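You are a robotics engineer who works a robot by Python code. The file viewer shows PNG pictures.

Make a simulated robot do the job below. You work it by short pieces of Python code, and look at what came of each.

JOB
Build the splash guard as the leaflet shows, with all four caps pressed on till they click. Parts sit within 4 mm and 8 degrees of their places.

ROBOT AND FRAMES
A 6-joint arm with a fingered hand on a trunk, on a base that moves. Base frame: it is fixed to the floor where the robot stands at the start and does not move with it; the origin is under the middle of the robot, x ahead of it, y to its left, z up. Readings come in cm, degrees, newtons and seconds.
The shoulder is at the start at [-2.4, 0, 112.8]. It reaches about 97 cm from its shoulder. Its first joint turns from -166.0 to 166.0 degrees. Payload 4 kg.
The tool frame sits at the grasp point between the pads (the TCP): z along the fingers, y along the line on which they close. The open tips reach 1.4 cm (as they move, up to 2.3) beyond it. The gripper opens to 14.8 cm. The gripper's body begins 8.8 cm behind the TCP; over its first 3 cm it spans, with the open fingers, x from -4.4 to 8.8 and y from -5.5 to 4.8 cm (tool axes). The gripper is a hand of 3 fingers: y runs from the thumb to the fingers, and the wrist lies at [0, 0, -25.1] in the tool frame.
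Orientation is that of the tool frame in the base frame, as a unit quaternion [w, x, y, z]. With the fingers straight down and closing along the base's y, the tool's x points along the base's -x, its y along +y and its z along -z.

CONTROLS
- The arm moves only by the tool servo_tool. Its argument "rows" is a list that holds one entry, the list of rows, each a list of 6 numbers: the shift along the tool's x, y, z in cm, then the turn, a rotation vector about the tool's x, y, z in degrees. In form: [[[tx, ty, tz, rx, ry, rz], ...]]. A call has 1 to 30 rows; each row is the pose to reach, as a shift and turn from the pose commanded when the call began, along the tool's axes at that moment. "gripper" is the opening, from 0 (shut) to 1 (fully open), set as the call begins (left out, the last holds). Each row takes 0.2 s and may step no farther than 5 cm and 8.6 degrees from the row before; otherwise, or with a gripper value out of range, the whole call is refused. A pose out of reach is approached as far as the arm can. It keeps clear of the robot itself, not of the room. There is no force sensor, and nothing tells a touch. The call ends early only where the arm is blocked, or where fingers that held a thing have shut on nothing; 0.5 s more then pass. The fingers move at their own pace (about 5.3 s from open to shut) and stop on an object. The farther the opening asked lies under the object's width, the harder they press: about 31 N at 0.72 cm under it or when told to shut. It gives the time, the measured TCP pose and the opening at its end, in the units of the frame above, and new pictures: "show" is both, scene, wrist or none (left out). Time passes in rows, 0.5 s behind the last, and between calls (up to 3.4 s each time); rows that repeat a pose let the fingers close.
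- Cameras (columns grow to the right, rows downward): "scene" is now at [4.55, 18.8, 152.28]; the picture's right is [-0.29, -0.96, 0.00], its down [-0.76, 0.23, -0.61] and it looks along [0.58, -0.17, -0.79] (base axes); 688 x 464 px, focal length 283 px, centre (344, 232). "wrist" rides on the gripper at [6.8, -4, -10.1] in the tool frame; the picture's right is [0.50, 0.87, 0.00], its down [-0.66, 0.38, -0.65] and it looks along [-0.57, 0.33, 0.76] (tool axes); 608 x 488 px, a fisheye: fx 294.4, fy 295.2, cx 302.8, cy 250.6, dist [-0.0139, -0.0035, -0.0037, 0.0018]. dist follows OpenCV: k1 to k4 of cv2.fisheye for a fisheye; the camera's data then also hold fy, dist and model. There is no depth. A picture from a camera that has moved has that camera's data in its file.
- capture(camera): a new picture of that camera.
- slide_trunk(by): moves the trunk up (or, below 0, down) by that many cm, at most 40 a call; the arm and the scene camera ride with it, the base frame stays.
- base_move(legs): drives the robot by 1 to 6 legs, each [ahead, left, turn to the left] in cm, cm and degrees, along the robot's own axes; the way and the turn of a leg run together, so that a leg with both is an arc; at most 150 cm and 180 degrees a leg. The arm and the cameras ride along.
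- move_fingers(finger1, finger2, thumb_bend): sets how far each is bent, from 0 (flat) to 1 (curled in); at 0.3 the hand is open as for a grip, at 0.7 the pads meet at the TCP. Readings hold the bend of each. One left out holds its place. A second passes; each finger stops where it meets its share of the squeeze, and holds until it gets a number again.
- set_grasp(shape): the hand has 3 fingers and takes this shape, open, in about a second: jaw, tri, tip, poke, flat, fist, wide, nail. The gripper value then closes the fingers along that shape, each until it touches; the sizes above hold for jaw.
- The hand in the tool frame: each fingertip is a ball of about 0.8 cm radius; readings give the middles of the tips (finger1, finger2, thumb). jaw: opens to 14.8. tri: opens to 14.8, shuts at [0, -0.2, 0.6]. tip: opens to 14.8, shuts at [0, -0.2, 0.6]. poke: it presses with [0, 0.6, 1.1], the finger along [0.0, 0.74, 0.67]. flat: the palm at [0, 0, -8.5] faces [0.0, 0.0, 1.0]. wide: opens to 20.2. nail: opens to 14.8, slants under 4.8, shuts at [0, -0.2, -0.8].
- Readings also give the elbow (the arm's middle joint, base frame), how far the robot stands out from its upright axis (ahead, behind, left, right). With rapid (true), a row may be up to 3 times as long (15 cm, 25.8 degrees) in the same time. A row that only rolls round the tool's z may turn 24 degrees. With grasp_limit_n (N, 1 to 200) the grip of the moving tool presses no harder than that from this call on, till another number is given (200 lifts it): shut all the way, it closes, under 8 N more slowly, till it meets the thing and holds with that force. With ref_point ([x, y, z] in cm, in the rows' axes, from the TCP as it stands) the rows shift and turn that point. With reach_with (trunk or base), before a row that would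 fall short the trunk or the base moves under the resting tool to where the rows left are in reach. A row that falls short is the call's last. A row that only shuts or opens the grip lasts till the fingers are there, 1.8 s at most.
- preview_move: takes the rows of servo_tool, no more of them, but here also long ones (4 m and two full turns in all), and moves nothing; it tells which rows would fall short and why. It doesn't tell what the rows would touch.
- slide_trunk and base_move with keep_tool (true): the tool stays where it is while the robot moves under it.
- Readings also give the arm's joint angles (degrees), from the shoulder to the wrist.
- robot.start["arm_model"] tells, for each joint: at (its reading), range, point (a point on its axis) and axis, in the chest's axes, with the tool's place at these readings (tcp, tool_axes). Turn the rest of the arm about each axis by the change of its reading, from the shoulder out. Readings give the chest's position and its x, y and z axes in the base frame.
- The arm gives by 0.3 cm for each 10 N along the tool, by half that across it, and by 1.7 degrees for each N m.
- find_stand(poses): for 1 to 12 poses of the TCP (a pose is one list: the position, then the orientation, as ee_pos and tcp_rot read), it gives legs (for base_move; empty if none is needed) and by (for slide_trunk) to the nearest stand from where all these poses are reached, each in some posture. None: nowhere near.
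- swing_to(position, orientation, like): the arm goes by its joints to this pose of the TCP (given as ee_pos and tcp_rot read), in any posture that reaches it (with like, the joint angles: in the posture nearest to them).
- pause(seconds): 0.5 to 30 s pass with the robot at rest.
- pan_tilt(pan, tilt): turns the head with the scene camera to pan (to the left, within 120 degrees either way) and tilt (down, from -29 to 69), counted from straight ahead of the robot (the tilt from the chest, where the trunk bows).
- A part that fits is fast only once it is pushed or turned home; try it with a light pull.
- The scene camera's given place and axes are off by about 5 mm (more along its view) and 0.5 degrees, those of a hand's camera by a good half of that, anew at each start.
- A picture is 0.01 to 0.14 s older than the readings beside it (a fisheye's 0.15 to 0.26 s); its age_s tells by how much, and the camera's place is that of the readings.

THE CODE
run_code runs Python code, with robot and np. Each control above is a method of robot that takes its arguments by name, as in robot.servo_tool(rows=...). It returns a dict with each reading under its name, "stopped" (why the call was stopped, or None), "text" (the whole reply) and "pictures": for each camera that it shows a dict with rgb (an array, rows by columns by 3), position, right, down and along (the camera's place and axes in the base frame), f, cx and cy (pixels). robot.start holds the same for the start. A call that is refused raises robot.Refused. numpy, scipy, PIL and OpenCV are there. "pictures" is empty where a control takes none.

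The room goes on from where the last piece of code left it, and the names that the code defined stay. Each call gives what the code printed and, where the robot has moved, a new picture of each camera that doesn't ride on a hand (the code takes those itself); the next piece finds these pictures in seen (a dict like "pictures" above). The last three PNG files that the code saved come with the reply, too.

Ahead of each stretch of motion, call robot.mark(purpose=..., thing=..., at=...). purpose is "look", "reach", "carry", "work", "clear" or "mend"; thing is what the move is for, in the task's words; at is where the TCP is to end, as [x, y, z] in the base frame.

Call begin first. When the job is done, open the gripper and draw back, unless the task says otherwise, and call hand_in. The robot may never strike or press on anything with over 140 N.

Request:
begin()

```text
The code runs in /workdir/runs/start0.
time_s: 0.0
ee_pos: [32.75, 28.37, 114.06]
tcp_rot: [0.0, 0.0, 1.0, 0.0]
grip_width: 14.78
shape: jaw
bend: [0.3, 0.3, 0.3]
fingertips: [[7.06, 4.08, 0.59], [-7.16, 4.08, 0.59], [0.07, -8.2, 0.63]]
joint angles: [-42.1, 6.7, 0.0, 99.8, -5.4, 68.1, -46.2]
elbow: [8.11, 5.49, 148.67]
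trunk travel left (down, up): [-27.8, 3.9]
robot x, y, heading: [-0.11, 0.03, -0.1]
stands out: [41.0, 27.6, 35.1, 26.0]
chest position: [-5.34, 0.01, 113.3]
chest axes: [[0.9916, 0.0, -0.1292], [0.0, 1.0, 0.0], [0.1292, 0.0, 0.9916]]
head pan, tilt: [-16.7, 52.6]
at 0 s; pictures: scene
```

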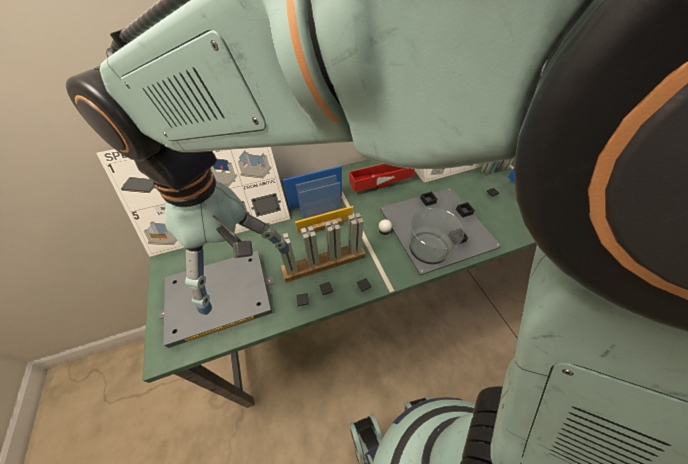

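```python
from PIL import Image
import cv2
print({k:v for k,v in robot.start.items() if k not in('pictures','text')})
def save(p,name,scale=1,crop=None):
    im=Image.fromarray(p['rgb'])
    if crop: im=im.crop(crop)
    if scale!=1: im=im.resize((int(im.width*scale),int(im.height*scale)),Image.LANCZOS)
    im.save(name)
r=robot.capture(camera='wrist'); w0=r['pictures']['wrist']
r=robot.capture(camera='scene'); s0=r['pictures']['scene']
print({k:v for k,v in w0.items() if k!='rgb'});print({k:v for k,v in s0.items() if k!='rgb'})
save(w0,'w0.png',2); save(s0,'s0.png',4,(80,130,400,370))
```

```text
{'stopped': None, 'time_s': 0.0, 'ee_pos': [32.75, 28.37, 114.06], 'tcp_rot': [0.0, 0.0, 1.0, 0.0], 'grip_width': 14.78, 'shape': 'jaw', 'bend': [0.3, 0.3, 0.3], 'fingertips': [[7.06, 4.08, 0.59], [-7.16, 4.08, 0.59], [0.07, -8.2, 0.63]], 'joint angles': [-42.1, 6.7, 0.0, 99.8, -5.4, 68.1, -46.2], 'elbow': [8.11, 5.49, 148.67], 'trunk travel left (down, up)': [-27.8, 3.9], 'robot x, y, heading': [-0.11, 0.03, -0.1], 'stands out': [41.0, 27.6, 35.1, 26.0], 'chest position': [-5.34, 0.01, 113.3], 'chest axes': [[0.9916, 0.0, -0.1292], [0.0, 1.0, 0.0], [0.1292, 0.0, 0.9916]], 'head pan, tilt': [-16.7, 52.6], 'arm_model': {'at': [-42.09, 6.67, 0.0, 99.76, -5.36, 68.13, -46.16], 'range': [[-164.0, 164.0], [-84.0, 118.0], [0.0, 0.0], [2.0, 147.0], [-164.0, 164.0], [-115.0, 115.0], [-172.0, 172.0]], 'point': [[3.0, 0.0, -16.75], [3.0, 0.0, 0.0], [3.97, 0.87, 11.16], [9.03, 5.44, 36.75], [17.7, 13.28, 37.26], [34.43, 28.38, 30.62], [35.33, 28.38, 23.68]], 'axis': [[0.0, 0.0, -1.0], [-0.6703, 0.7421, 0.0], [0.0, 0.0, 0.0], [-0.6703, 0.7421, 0.0], [0.7118, 0.6429, -0.2828], [-0.6869, 0.7212, -0.0895], [0.1293, 0.0, -0.9916]], 'slides': [False, False, False, False, False, False, False],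 'tcp': [37.67, 28.38, 5.76], 'tool_axes': [[-0.9916, -0.0001, -0.1293], [-0.0001, 1.0, 0.0], [0.1293, 0.0, -0.9916]]}}
{'position': array([ 25.87,  24.53, 124.21]), 'right': array([-0.5003,  0.8659,  0.0009]), 'down': array([0.6543, 0.3773, 0.6553]), 'along': array([ 0.5671,  0.3284, -0.7554]), 'f': 294.4, 'cx': 302.8, 'cy': 250.6, 'fy': 295.2, 'dist': array([-0.0139, -0.0035, -0.0037,  0.0018]), 'model': 'fisheye', 'age_s': 0.227}
{'position': array([  4.55,  18.8 , 152.28]), 'right': array([-0.2873, -0.9578,  0.    ]), 'down': array([-0.761 ,  0.2283, -0.6073]), 'along': array([ 0.5816, -0.1745, -0.7945]), 'f': 282.9, 'cx': 344.0, 'cy': 232.0, 'age_s': 0.027}
at 0 s; pictures: w0.png, s0.png
```

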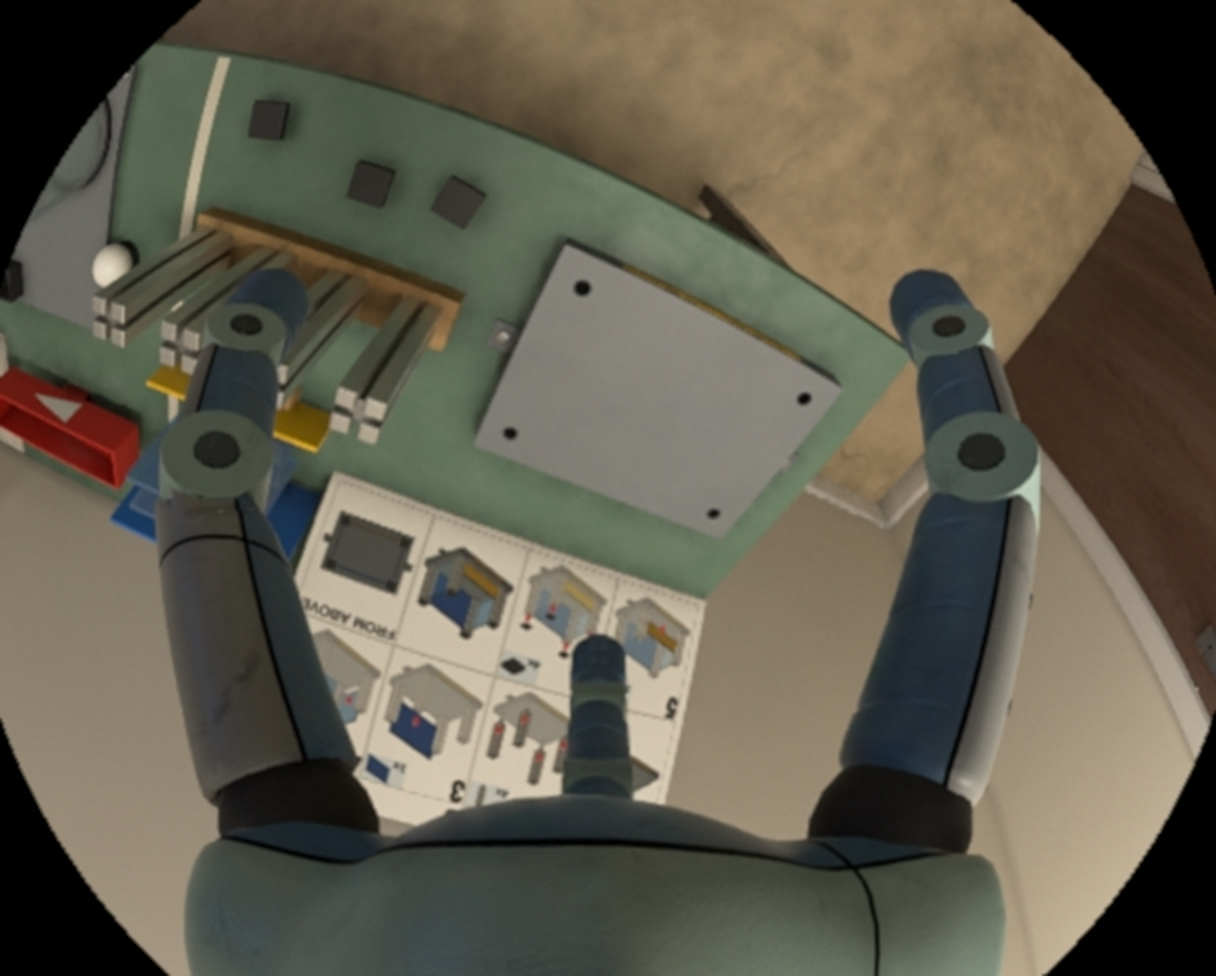

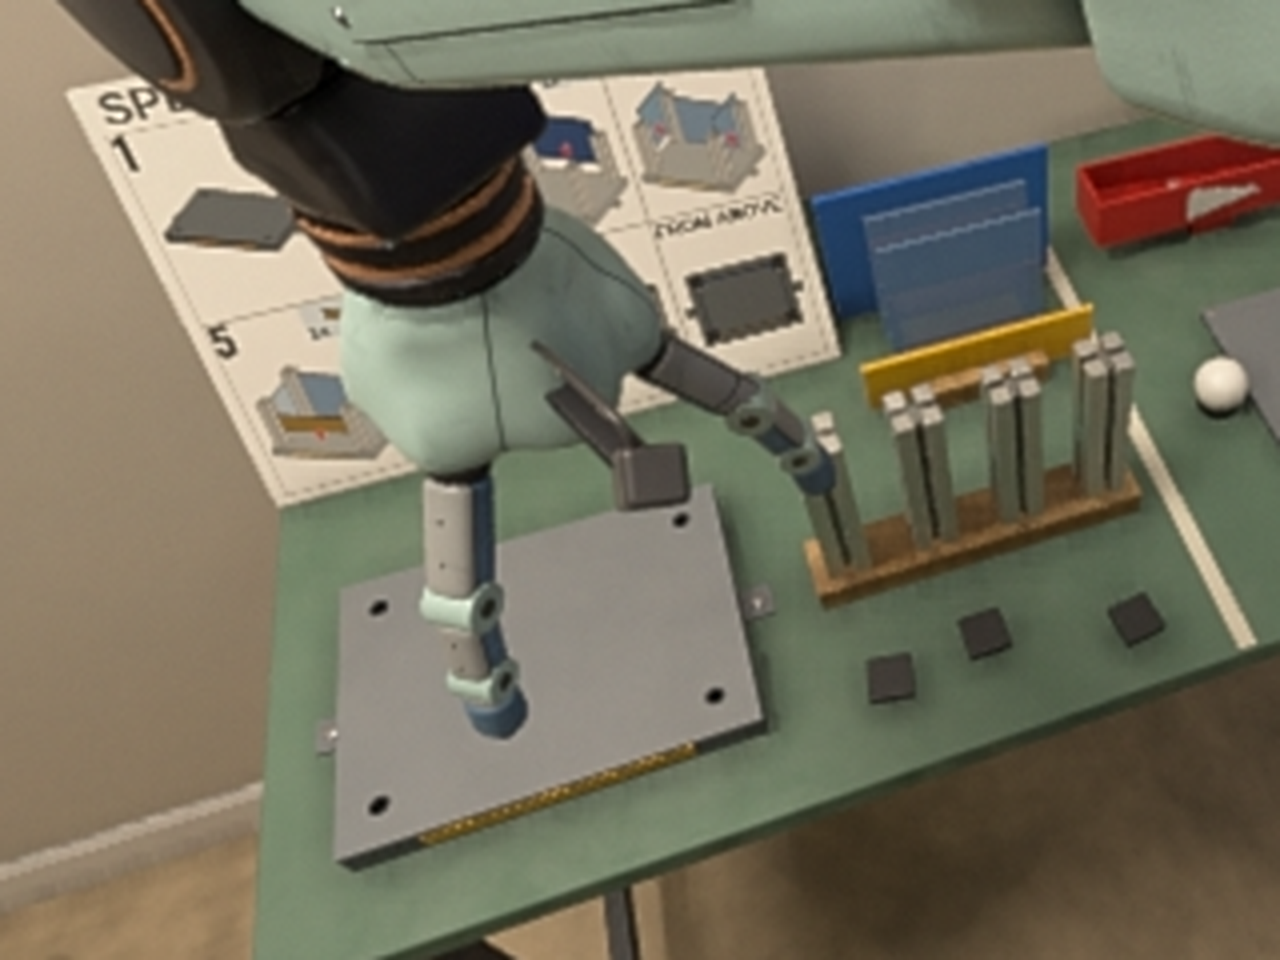

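```python
save(s0,'s0b.png',5,(330,140,550,310))
im=Image.fromarray(w0['rgb']).crop((130,220,370,420)).rotate(180).resize((1200,1000),Image.LANCZOS); im.save('w0b.png')
```

```text
at 0 s; pictures: s0b.png, w0b.png
```

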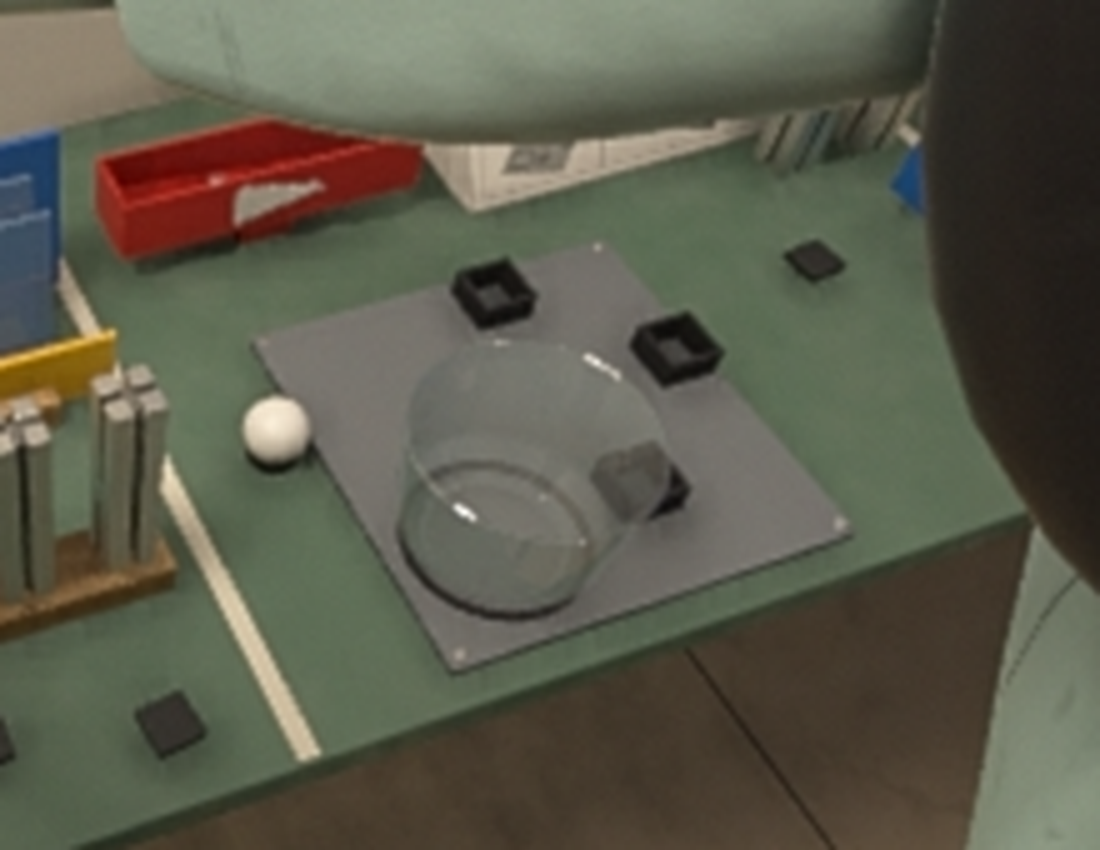

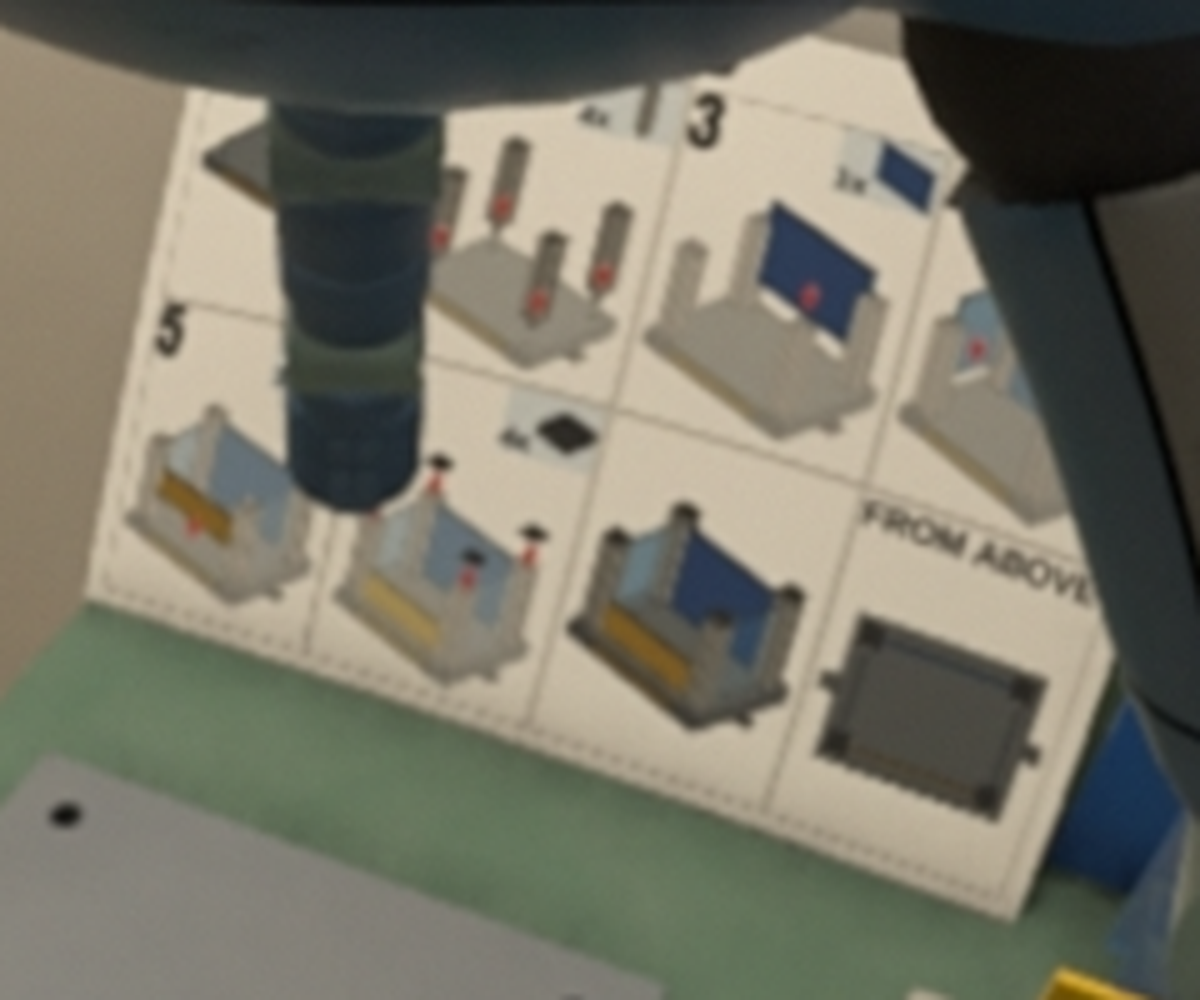

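```python
from scipy.spatial.transform import Rotation as Rot
from scipy.optimize import least_squares
np.set_printoptions(precision=2,suppress=True,linewidth=160)
def camR(p): return np.array([p['right'],p['down'],p['along']],float).T
def ray(p,u,v):
    # u,v continuous coords (pixel edge origin)
    if p.get('model')=='fisheye':
        x=(u-0.5-p['cx'])/p['f']; y=(v-0.5-p['cy'])/p['fy']; td=np.hypot(x,y); k=p['dist']; t=td
        for _ in range(20): t=td/(1+k[0]*t**2+k[1]*t**4+k[2]*t**6+k[3]*t**8)
        d=np.array([np.sin(t)*x/td,np.sin(t)*y/td,np.cos(t)])
    else:
        d=np.array([(u-p['cx'])/p['f'],(v-p['cy'])/p['f'],1.]); d/=np.linalg.norm(d)
    return np.array(p['position'],float),camR(p)@d
def proj(p,P):
    P=np.atleast_2d(np.array(P,float)); c=(P-np.array(p['position']))@camR(p)
    if p.get('model')=='fisheye':
        r=np.hypot(c[:,0],c[:,1])+1e-12; t=np.arctan2(r,c[:,2]); k=p['dist']; td=t*(1+k[0]*t**2+k[1]*t**4+k[2]*t**6+k[3]*t**8)
        return np.c_[p['f']*td*c[:,0]/r+p['cx']+.5,p['fy']*td*c[:,1]/r+p['cy']+.5]
    return np.c_[p['f']*c[:,0]/c[:,2]+p['cx'],p['f']*c[:,1]/c[:,2]+p['cy']]
def onz(p,u,v,z):
    o,d=ray(p,u,v); return o+d*(z-o[2])/d[2]
def tri(obs):
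    A=np.zeros((3,3));b=np.zeros(3);rs=[ray(*o) for o in obs]
    for o,d in rs:
        M=np.eye(3)-np.outer(d,d);A+=M;b+=M@o
    P=np.linalg.solve(A,b)
    return P,np.array([np.linalg.norm(np.cross(P-o,d)) for o,d in rs])
S=lambda x,y:(s0,80+x/4,130+y/4)
W=lambda x,y:(w0,x/2,y/2)
for n,a,b in [('FR',(714,695),(582,288)),('FL',(378,805),(804,398)),('BL',(378,607),(713,513)),('BR',(680,520),(510,433)),
  ('cap1',(891,676),(459,202)),('cap2',(985,632),(371,184)),('cap3',(1137,617),(268,120)),
  ('plFR',(765,717),(567,243)),('plFL',(336,860),(841,386)),('plBL',(341,590),(722,538)),('tape',(1246,645),(224,59)),('post4top',(1102,350),(110,320)),('ball',(1221,382),(114,265)),('leafL',(280,506),(706,601)),('leafR',(840,355),(335,473)),('rackFL',(822,597),(463,297)),('rackFR',(1141,492),(207,210))]:
    print(n,*tri([S(*a),W(*b)]))
```

```text
FR [40.48 31.36 80.77] [0.48 0.48]
FL [39.62 53.34 79.54] [0.08 0.08]
BL [55.77 54.99 78.22] [0.24 0.24]
BR [ 38.37  27.85 105.13] [0.53 0.53]
cap1 [37.92 19.91 82.27] [0.42 0.42]
cap2 [39.02 13.28 82.86] [0.43 0.43]
cap3 [37.11  3.2  82.91] [0.4 0.4]
plFR [37.53 28.34 81.72] [0.33 0.33]
plFL [36.64 55.47 79.75] [0.14 0.14]
plBL [56.65 56.58 80.31] [0.33 0.33]
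tape [33.63 -3.49 81.77] [0.49 0.49]
post4top [47.17  3.06 98.91] [0.04 0.04]
ball [53.14 -8.96 84.61] [0.23 0.23]
leafL [65.47 61.27 80.56] [0.48 0.48]
leafR [61.09 18.75 88.22] [0.3 0.3]
rackFL [43.79 23.27 84.31] [0.31 0.31]
rackFR [45.82 -0.   83.56] [0.04 0.04]
at 0 s; pictures: none, as the robot has not moved
```

```python
for n,uv,z in [('corner',(45,367),0),('leftwall',(25,460),0),('legfoot',(250,405),0),('farcap',(493,192),80),('tableFL',(144,379),79),('tableF2',(535,242),79),('base',(430,398),25),('wheel',(362,418),15)]:
    print(n,onz(s0,*uv,z))
print(tri([(s0,250,405),W(706,187)]))
print(robot.start['text'])
print([m for m in dir(robot) if not m.startswith('_')])
```

```text
corner [ 77.87 151.76   0.  ]
leftwall [ 39.21 148.02   0.  ]
legfoot [32.2  55.81  0.  ]
farcap [ 59.41 -53.75  80.  ]
tableFL [30.25 59.81 79.  ]
tableF2 [ 36.95 -54.22  79.  ]
base [  9.83 -17.89  25.  ]
wheel [11.79  8.99 15.  ]
(array([ 35.69,  59.16, -19.42]), array([1.33, 1.33]))
time_s: 0.0
ee_pos: [32.75, 28.37, 114.06]
tcp_rot: [0.0, 0.0, 1.0, 0.0]
grip_width: 14.78
shape: jaw
bend: [0.3, 0.3, 0.3]
fingertips: [[7.06, 4.08, 0.59], [-7.16, 4.08, 0.59], [0.07, -8.2, 0.63]]
joint angles: [-42.1, 6.7, 0.0, 99.8, -5.4, 68.1, -46.2]
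elbow: [8.11, 5.49, 148.67]
trunk travel left (down, up): [-27.8, 3.9]
robot x, y, heading: [-0.11, 0.03, -0.1]
stands out: [41.0, 27.6, 35.1, 26.0]
chest position: [-5.34, 0.01, 113.3]
chest axes: [[0.9916, 0.0, -0.1292], [0.0, 1.0, 0.0], [0.1292, 0.0, 0.9916]]
head pan, tilt: [-16.7, 52.6]
['Refused', 'start']
at 0 s; pictures: none, as the robot has not moved
```

```python
robot.mark(purpose='reach',thing='first post of the splash guard',at=[36.8,58.4,114])
r=robot.base_move(legs=[[4,30,0]])
print(r['text'])
s1=robot.capture(camera='scene')['pictures']['scene']; w1=robot.capture(camera='wrist')['pictures']['wrist']
print({k:v for k,v in s1.items() if k!='rgb'})
save(w1,'w1.png',2); save(s1,'s1.png',4,(180,110,500,350))
```

```text
time_s: 3.6
ee_pos: [36.81, 59.27, 114.06]
tcp_rot: [0.0, 0.0, 1.0, 0.0]
grip_width: 14.78
shape: jaw
bend: [0.3, 0.3, 0.3]
fingertips: [[7.06, 4.08, 0.59], [-7.16, 4.08, 0.59], [0.07, -8.2, 0.63]]
joint angles: [-42.1, 6.7, 0.0, 99.8, -5.4, 68.1, -46.2]
elbow: [12.24, 36.21, 148.44]
trunk travel left (down, up): [-27.8, 3.9]
robot x, y, heading: [3.79, 30.9, -0.2]
stands out: [41.0, 27.6, 35.2, 26.0]
chest position: [-1.24, 30.83, 113.25]
chest axes: [[0.9916, 0.0, -0.1293], [0.0, 1.0, -0.0003], [0.1293, 0.0003, 0.9916]]
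head pan, tilt: [-16.7, 52.6]
{'position': array([  8.56,  49.69, 152.28]), 'right': array([-0.29, -0.96,  0.  ]), 'down': array([-0.76,  0.23, -0.61]), 'along': array([ 0.58, -0.17, -0.79]), 'f': 282.9, 'cx': 344.0, 'cy': 232.0, 'age_s': 0.032}
at 4 s; pictures: scene, w1.png, s1.png
```

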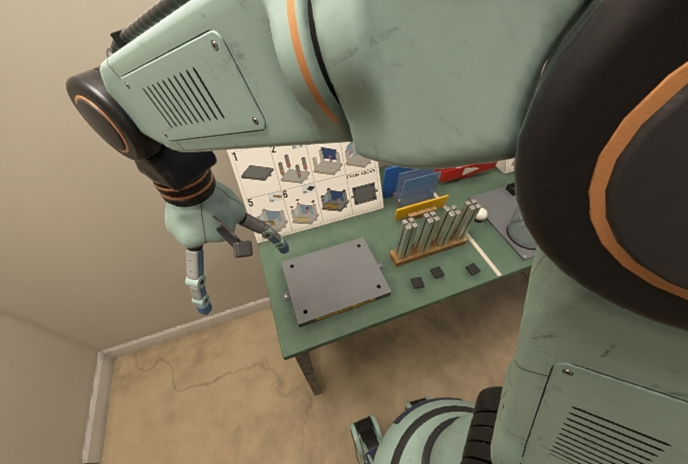

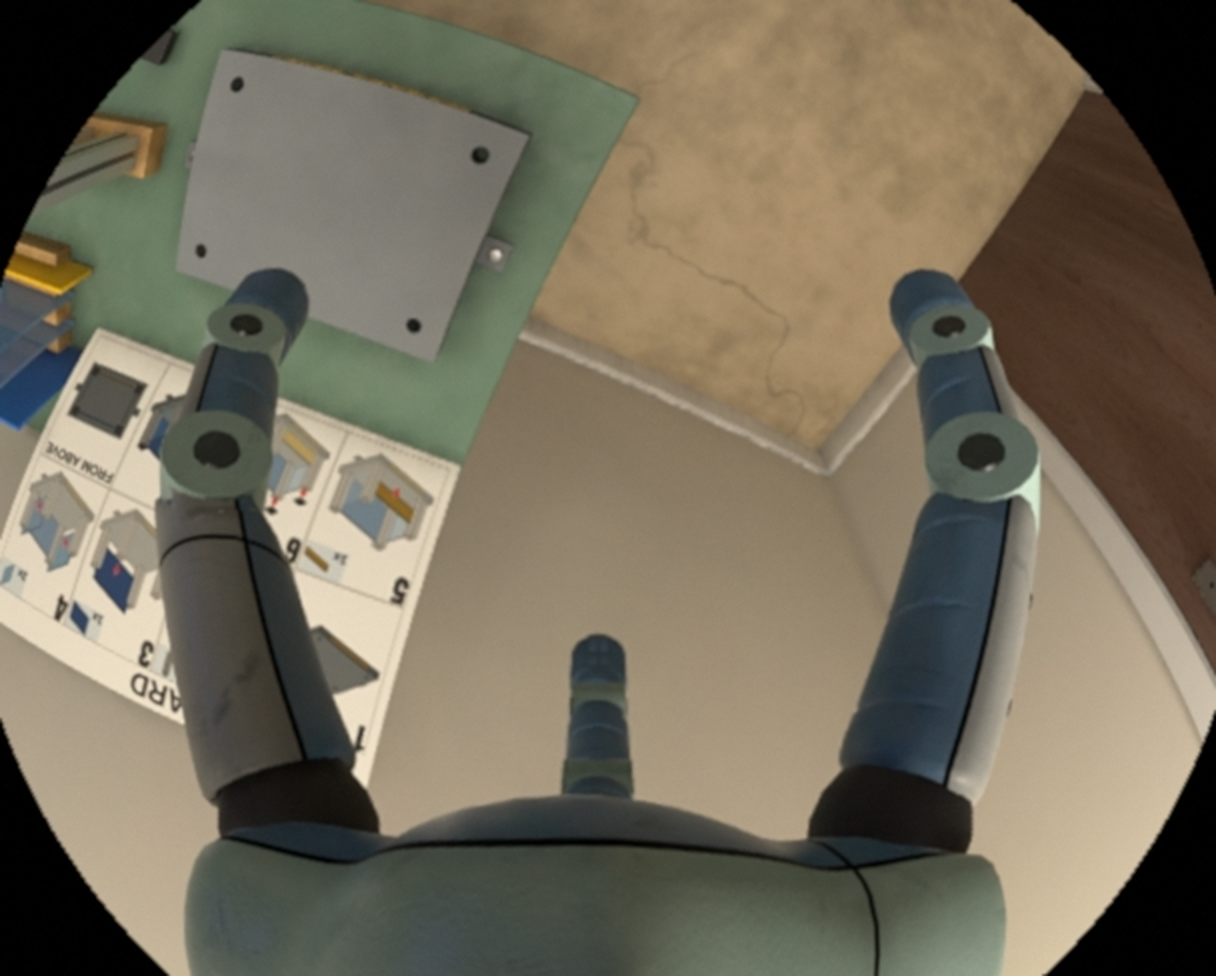

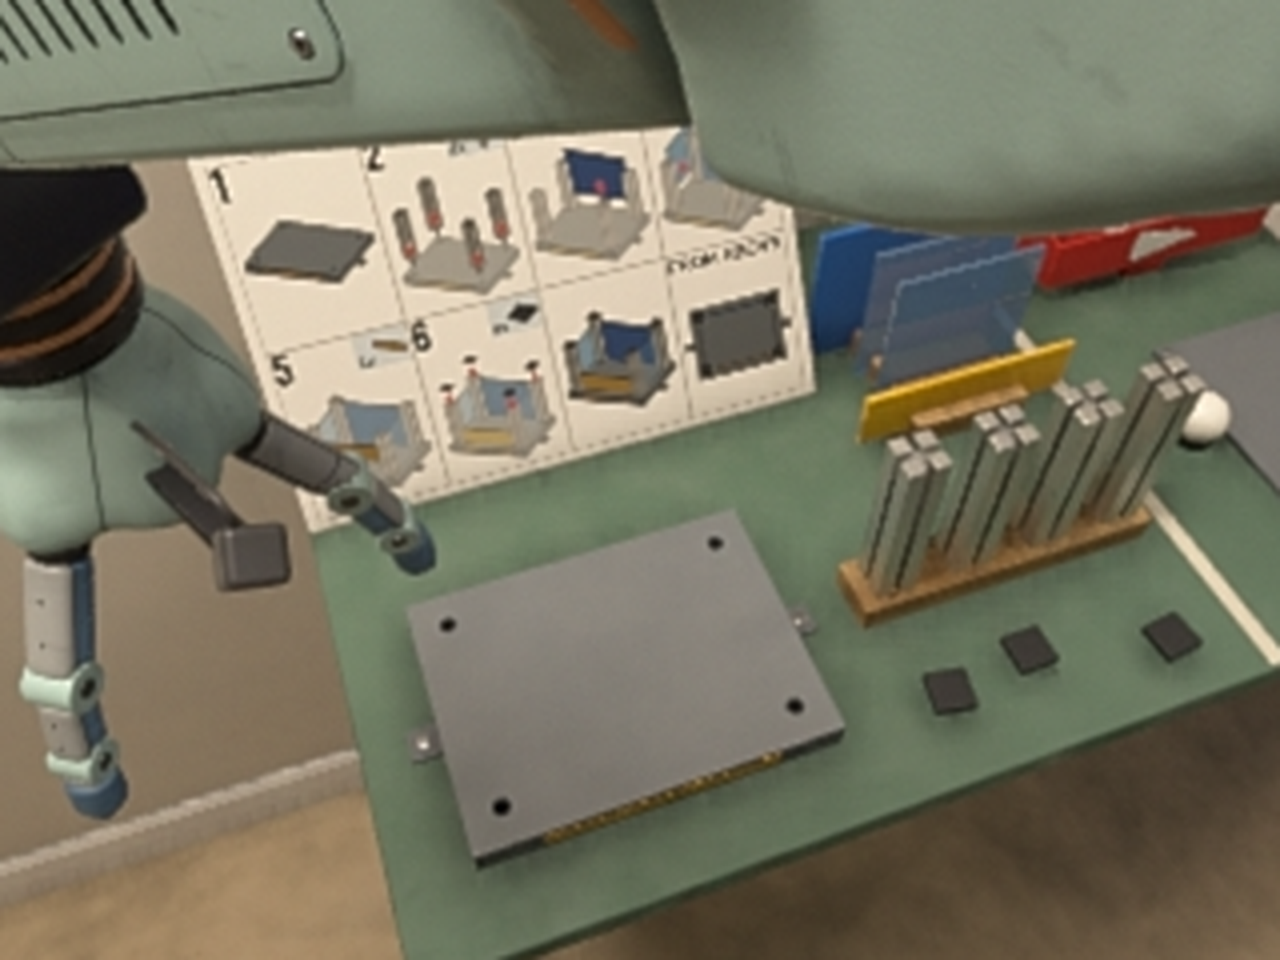

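```python
def blob(p,u,v,rad=6,dark=True):
    g=p['rgb'].astype(float).mean(2)
    for _ in range(3):
        yy,xx=np.mgrid[0:g.shape[0],0:g.shape[1]]; rr=np.hypot(xx+.5-u,yy+.5-v)
        bg=np.median(g[(rr>rad)&(rr<rad+1.5)]); m=rr<=rad
        lo=np.percentile(g[m],8)
        w=np.clip((bg-g[m])/(bg-lo),0,1); w=np.clip((w-.15)/.55,0,1)
        u=((xx[m]+.5)*w).sum()/w.sum(); v=((yy[m]+.5)*w).sum()/w.sum()
    return u,v,2*np.sqrt(w.sum()/np.pi)
S1=lambda x,y:(s1,180+x/4,110+y/4)
W1=lambda x,y:(w1,x/2,y/2)
H={'FR':[S(714,695),S1(795,706),W(582,288),W1(237,84)],'FL':[S(378,805),S1(501,806),W(804,398),W1(480,155)],
'BL':[S(378,607),S1(447,625),W(713,513),W1(414,325)],'BR':[S(680,520),S1(715,543),W(510,433),W1(201,251)]}
HO={}
for n,obs in H.items():
    o2=[]
    for p,u,v in obs:
        b=blob(p,u,v,7 if p.get('model') else 3.3); o2.append((p,b[0],b[1])); print(np.array(b),end=' ')
    HO[n]=o2
    print('\n',n,'scene',*tri(o2[:2]),'wrist',*tri(o2[2:]))
for n,a,b in [('cap1',(891,676),(950,689)),('cap2',(985,632),(1029,648)),('cap3',(1137,617),(1172,636)),('p2',(910,402),(1005,424)),('p3',(1008,376),(1089,401)),('p4',(1102,350),(1172,374)),
 ('yelL',(863,370),(866,400)),('yelR',(1093,307),(1075,342)),('blueL',(813,198),(822,234)),('c1L',(876,251),(893,287)),('c1R',(1040,210),(1044,250)),('c2L',(864,218),(878,254)),('rackFL',(822,597),(865,612)),('leafL',(280,506),(314,532)),('leafR',(840,355),(816,392))]:
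    print(n,*tri([S(*a),S1(*b)]))
```

```text
[258.78 304.01   4.17] [378.8  286.58   4.13] [291.26 144.17   8.06] [118.67  42.36   7.09] 
 FR scene [38.47 31.13 84.25] [0.08 0.08] wrist [39.44 30.47 83.91] [0.07 0.07]
[174.76 331.46   4.61] [305.42 311.8    4.3 ] [402.13 199.44   6.77] [240.08  77.76   8.83] 
 FL scene [37.28 51.12 84.2 ] [0.08 0.08] wrist [38.17 50.46 84.03] [0.07 0.07]
[174.79 282.03   4.01] [291.99 266.31   3.8 ] [356.8  256.91   6.19] [206.92 162.89   7.32] 
 BL scene [51.27 51.97 84.05] [0.08 0.08] wrist [52.15 51.29 84.07] [0.1 0.1]
[250.23 260.07   3.81] [358.85 245.83   3.58] [255.14 216.75   6.73] [100.52 125.53   6.24] 
 BR scene [52.42 32.   84.11] [0.07 0.07] wrist [53.45 31.3  83.96] [0.08 0.08]
cap1 [37.24 20.22 82.89] [0.08 0.08]
cap2 [38.55 13.55 82.87] [0.07 0.07]
cap3 [36.6   3.44 82.87] [0.13 0.13]
p2 [46.89 15.26 98.22] [0.16 0.16]
p3 [47.26  9.04 98.02] [0.18 0.18]
p4 [47.52  2.89 98.26] [0.09 0.09]
yelL [60.15 17.2  86.68] [0.01 0.01]
yelR [60.68 -1.05 87.29] [0.05 0.05]
blueL [70.29 17.86 95.12] [0.02 0.02]
c1L [64.36 14.41 94.13] [0.13 0.13]
c1R [64.23  2.1  94.87] [0.2 0.2]
c2L [66.98 14.65 95.15] [0.08 0.07]
rackFL [44.19 23.54 83.27] [0.05 0.05]
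leafL [63.35 60.27 82.26] [0.09 0.09]
leafR [65.82 18.59 82.24] [0.13 0.13]
at 4 s; pictures: none, as the robot has not moved
```

```python
def q2R(q): return Rot.from_quat([q[1],q[2],q[3],q[0]]).as_matrix()
def R2q(R):
    q=Rot.from_matrix(R).as_quat(); return [q[3],q[0],q[1],q[2]]
RD=np.diag([-1.,1,-1])
def Rz(a): return Rot.from_euler('z',a,degrees=True).as_matrix()
def Rv(v): return Rot.from_rotvec(np.array(v,float),degrees=True).as_matrix()
def rv(R): return Rot.from_matrix(R).as_rotvec(degrees=True)
def down(yaw): return Rz(yaw)@RD
ST={'p':np.array(r['ee_pos']),'R':q2R(r['tcp_rot']),'last':r}
print(r['tcp_rot'],{k:(v.tolist() if hasattr(v,'tolist') else v) for k,v in w1.items() if k!='rgb'})
def mkpath(wps,v=3.5,w=7.,blend=3.,minrows=2):
    # wps: list of (pos,R); returns dense smooth list of poses
    P=[ST['p']]+[np.array(a,float) for a,_ in wps]; Rs=[ST['R']]
    for _,b in wps: Rs.append(Rs[-1] if b is None else b)
    from scipy.spatial.transform import Slerp
    from scipy.ndimage import uniform_filter1d
    T=[0]
    for i in range(1,len(P)):
        T.append(T[-1]+max(np.linalg.norm(P[i]-P[i-1])/v,np.linalg.norm(rv(Rs[i-1].T@Rs[i]))/w,1e-3))
    T=np.array(T); P=np.array(P); sl=Slerp(T,Rot.from_matrix(Rs))
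    def pos(t):
        for i in range(1,len(P)-1):
            b=min(blend/v,(T[i]-T[i-1])/2,(T[i+1]-T[i])/2)
            if abs(t-T[i])<b:
                A=P[i]+(P[i-1]-P[i])*b/(T[i]-T[i-1]); C=P[i]+(P[i+1]-P[i])*b/(T[i+1]-T[i]); s=(t-T[i]+b)/(2*b)
                return (1-s)**2*A+2*s*(1-s)*P[i]+s*s*C
        return np.array([np.interp(t,T,P[:,k]) for k in range(3)])
    n=max(minrows,int(np.ceil(T[-1]+1.2)) if T[-1]>1 else minrows)
    sp=np.ones(n)
    if n>=3: sp[0]=.5; sp[-1]=.4
    if n>=6: sp[-2]=.9
    ts=np.cumsum(sp)/sp.sum()*T[-1]; ts[-1]=T[-1]
    return [(pos(t),sl(min(t,T[-1])).as_matrix()) for t in ts]
def torows(path):
    return [[float(x) for x in np.r_[ST['R'].T@(p-ST['p']),rv(ST['R'].T@R)]] for p,R in path]
def report(r):
    Rm=q2R(r['tcp_rot'])
    print('t',r['time_s'],'ee',r['ee_pos'],'err',np.array(r['ee_pos'])-ST['p'],'roterr',rv(Rm@ST['R'].T),'grip',r['grip_width'],'tips',r['fingertips'],'stopped',r['stopped'])
def go(wps,grip=None,v=3.5,w=7.,blend=3.,hold=0,minrows=2,**kw):
    path=mkpath(wps,v,w,blend,minrows); path+= [path[-1]]*hold
    while path:
        ch,path=path[:30],path[30:]
        a=dict(rows=[torows(ch)],**kw)
        if grip is not None: a['gripper']=float(grip)
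        r=robot.servo_tool(**a)
        ST['p'],ST['R']=ch[-1]; ST['last']=r; report(r)
        if r['stopped']: print(r['text']); break
    return r
PICS={'w0':w0,'w1':w1,'s0':s0,'s1':s1}
w0['rd']=robot.start; w1['rd']=r
def snap(name,cam='wrist'):
    c=robot.capture(camera=cam); p=c['pictures'][cam]; p['rd']={k:v for k,v in ST['last'].items() if k!='pictures'}; PICS[name]=p; return p
robot.mark(purpose='reach',thing='post at the right end of the rack',at=[48.3,2,97.5])
r=go([([44,38,104],down(3.6))],grip=0.62)
w2=snap('w2'); s2=snap('s2','scene'); save(w2,'w2.png',2)
print(r['text'])
```

```text
[0.0, 0.0, 1.0, 0.0] {'position': [29.98, 55.39, 124.14], 'right': [-0.5009, 0.8656, 0.0001], 'down': [0.6548, 0.3788, 0.654], 'along': [0.5661, 0.3276, -0.7564], 'f': 294.4, 'cx': 302.8, 'cy': 250.6, 'fy': 295.2, 'dist': [-0.0139, -0.0035, -0.0037, 0.0018], 'model': 'fisheye', 'age_s': 0.232}
t 5.8 ee [43.86, 38.02, 104.22] err [-0.14  0.02  0.22] roterr [-0.12  0.23 -0.28] grip 9.17 tips [[4.69, 2.75, 0.51], [-4.66, 2.68, 0.66], [0.01, -5.39, 0.62]] stopped None
time_s: 5.8
ee_pos: [43.86, 38.02, 104.22]
tcp_rot: [-0.002, -0.029, 1.0, -0.001]
grip_width: 9.17
shape: jaw
bend: [0.45, 0.45, 0.45]
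fingertips: [[4.69, 2.75, 0.51], [-4.66, 2.68, 0.66], [0.01, -5.39, 0.62]]
joint angles: [-10.1, 8.1, 0.0, 113.4, -1.6, 51.4, -82.3]
elbow: [15.4, 32.4, 147.67]
joints allow a turn about the tool's z of: [250.0, -90.0]
trunk travel left (down, up): [-27.8, 3.9]
robot x, y, heading: [3.79, 30.91, -0.2]
stands out: [47.1, 27.6, 35.1, 26.0]
chest position: [-1.24, 30.83, 113.25]
chest axes: [[0.9916, 0.0, -0.1292], [0.0, 1.0, 0.0], [0.1292, 0.0, 0.9916]]
head pan, tilt: [-16.7, 52.6]
at 6 s; pictures: scene, w2.png
```

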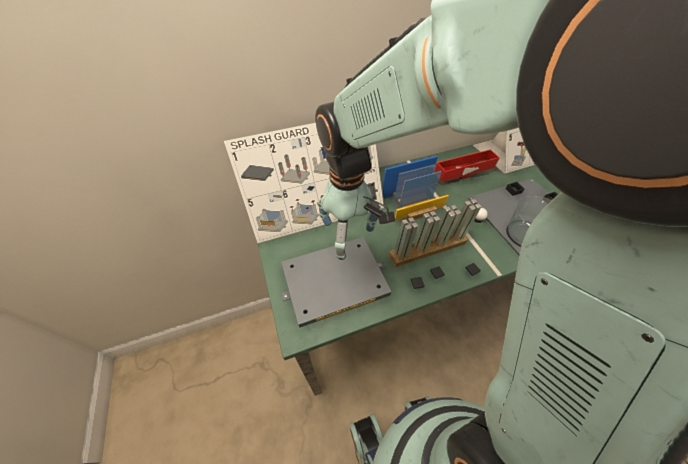

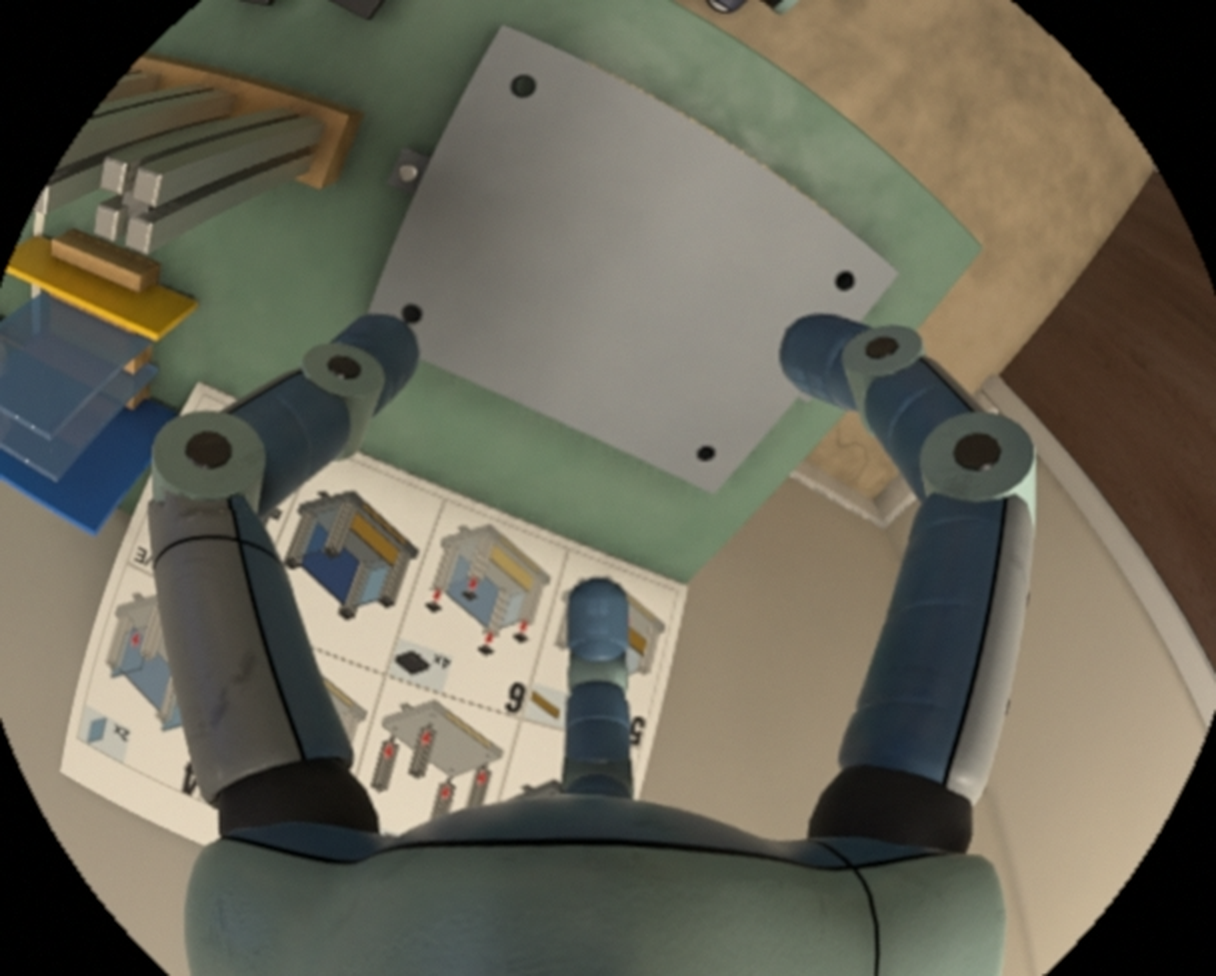

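```python
def ortho(p,O,ex,ey,wcm,hcm,ppc,interp=cv2.INTER_CUBIC):
    a=(np.arange(int(wcm*ppc))+.5)/ppc; b=(np.arange(int(hcm*ppc))+.5)/ppc
    A,B=np.meshgrid(a,b); P=np.array(O,float)+A[...,None]*np.array(ex,float)+B[...,None]*np.array(ey,float)
    uv=proj(p,P.reshape(-1,3)).reshape(*A.shape,2)-.5
    return cv2.remap(p['rgb'],uv[...,0].astype('f4'),uv[...,1].astype('f4'),interp)
def avgsnap(name,n=6,cam='wrist'):
    p=snap(name,cam); acc=p['rgb'].astype(float)
    for i in range(n-1): acc+=robot.capture(camera=cam)['pictures'][cam]['rgb']
    p['rgb']=(acc/n).round().astype('u1'); return p
W2=lambda x,y:(w2,x/2,y/2)
A=tri([W(706,601),W1(460,466),W2(688,586)]);B=tri([W(335,473),W1(100,330),W2(199,383)]);C=tri([(s0,80+765/4,130+68/4),W2(62,771)])
print(A,B,C)
A=A[0];B=B[0];ex=(B-A)/np.linalg.norm(B-A)
o,d=ray(*W2(62,771)); C=o+d*((B-o)@ex)/(d@ex); print(C)
ey=(B-C)/np.linalg.norm(B-C)
ims=[ortho(p,A-(B-C),ex,ey,np.linalg.norm(B-A),np.linalg.norm(B-C),30) for p in (w0,w1,w2)]
for i,im in enumerate(ims): Image.fromarray(im).save(f'l{i}.png')
```

```text
(array([64.45, 59.77, 82.19]), array([0.13, 0.11, 0.09])) (array([67.55, 17.76, 81.89]), array([0.17, 0.16, 0.21])) (array([ 69.51,  20.86, 108.91]), array([2.25, 2.25]))
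[ 82.32  18.66 108.4 ]
at 6 s; pictures: l0.png, l1.png, l2.png
```

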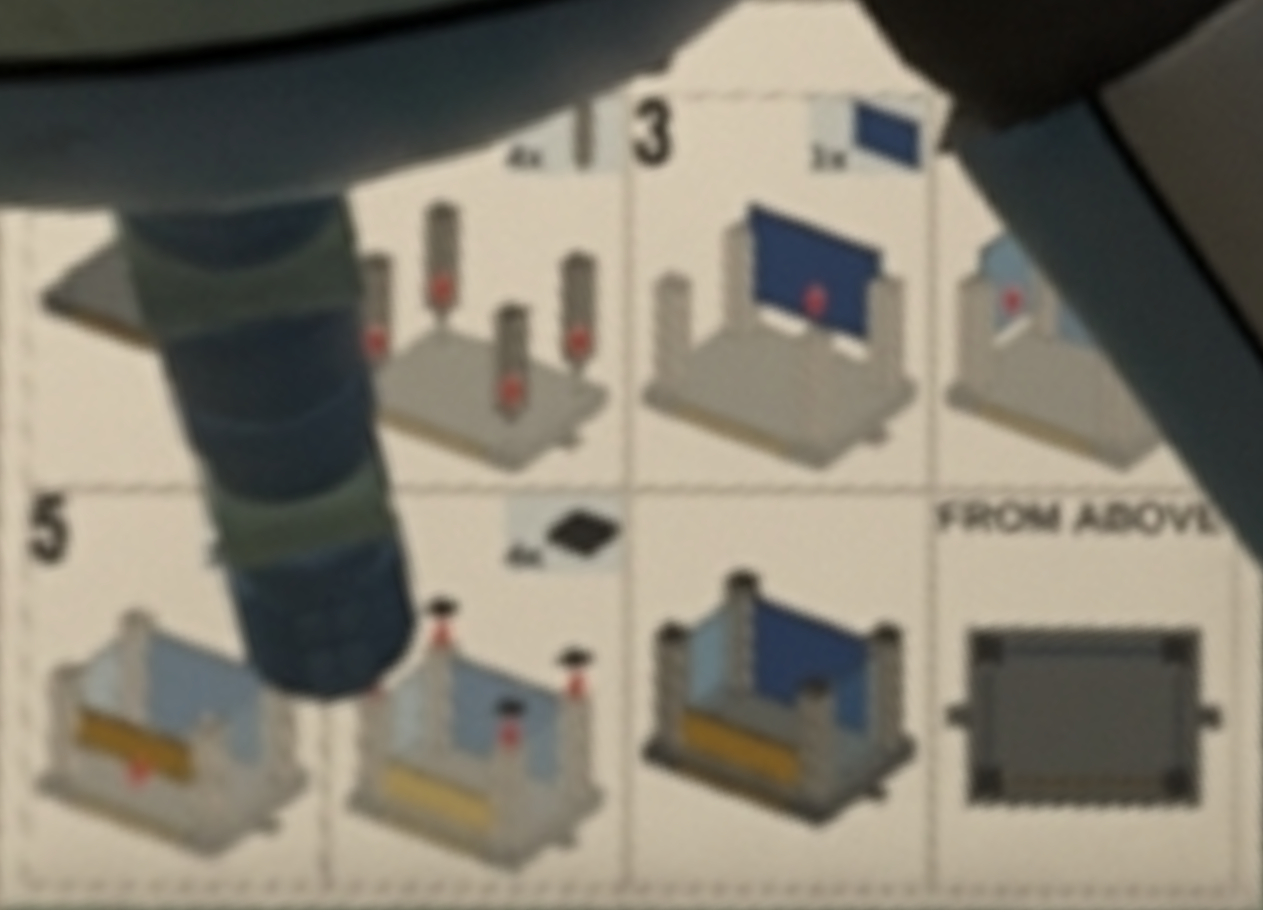

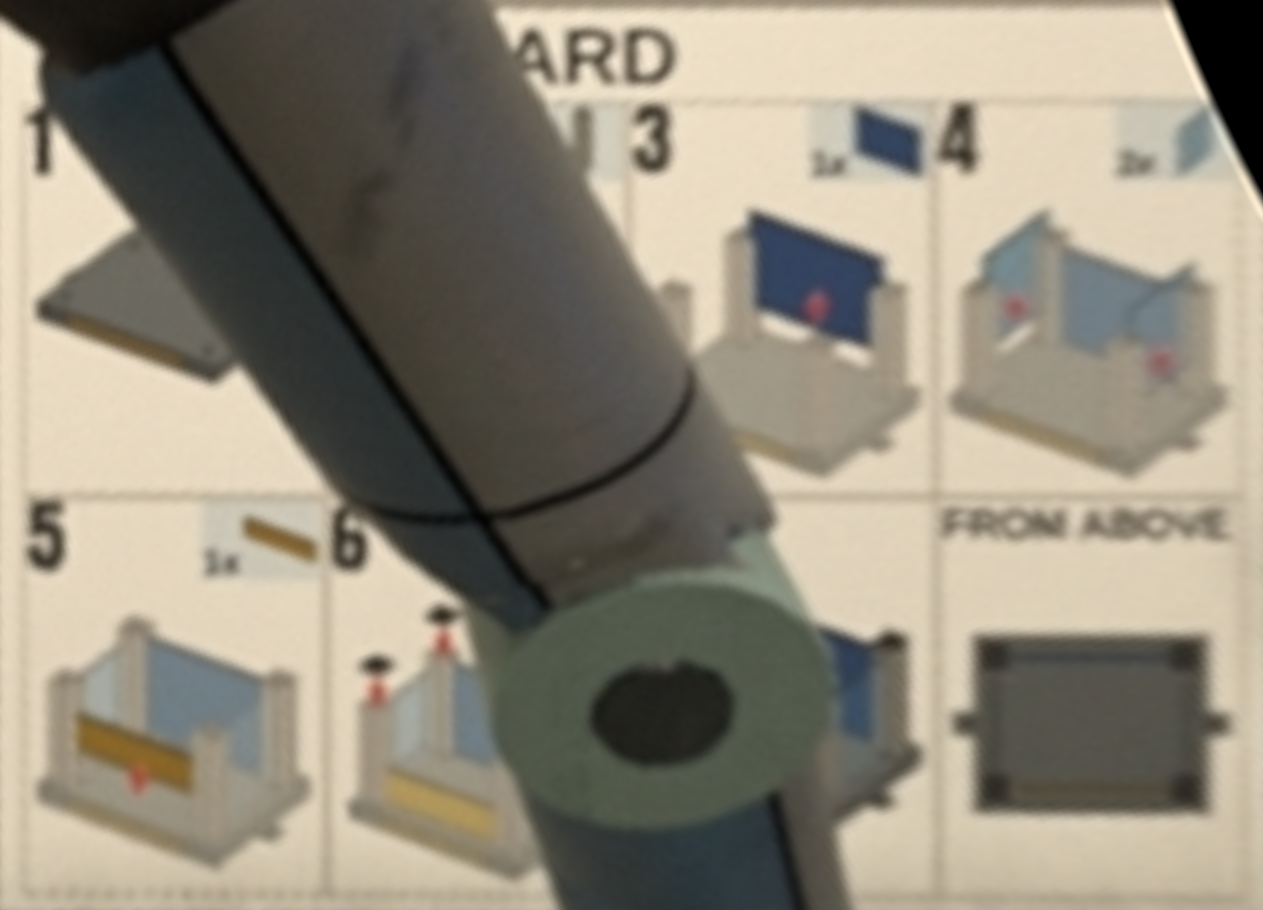

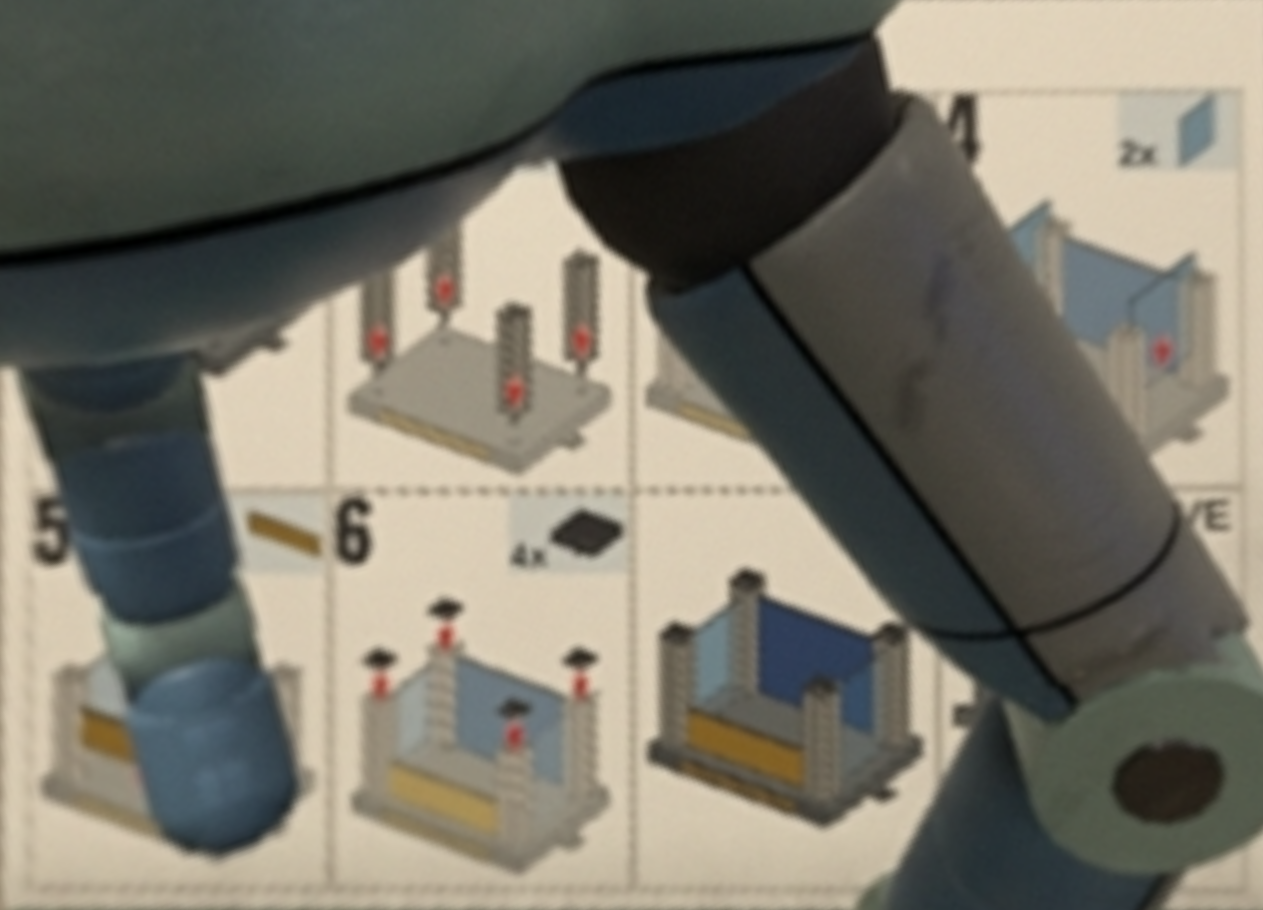

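```python
w2=avgsnap('w2')
r=go([([48.3,2.0,102.5],down(3.6))],grip=0.46)
w3=avgsnap('w3'); s3=snap('s3','scene'); save(w3,'w3.png',2)
```

```text
t 8.6 ee [48.31, 1.99, 102.62] err [ 0.01 -0.01  0.12] roterr [-0.01  0.23 -0.28] grip 6.82 tips [[3.54, 2.06, 0.53], [-3.63, 2.06, 0.56], [0.01, -4.25, 0.63]] stopped None
at 9 s; pictures: scene, w3.png
```

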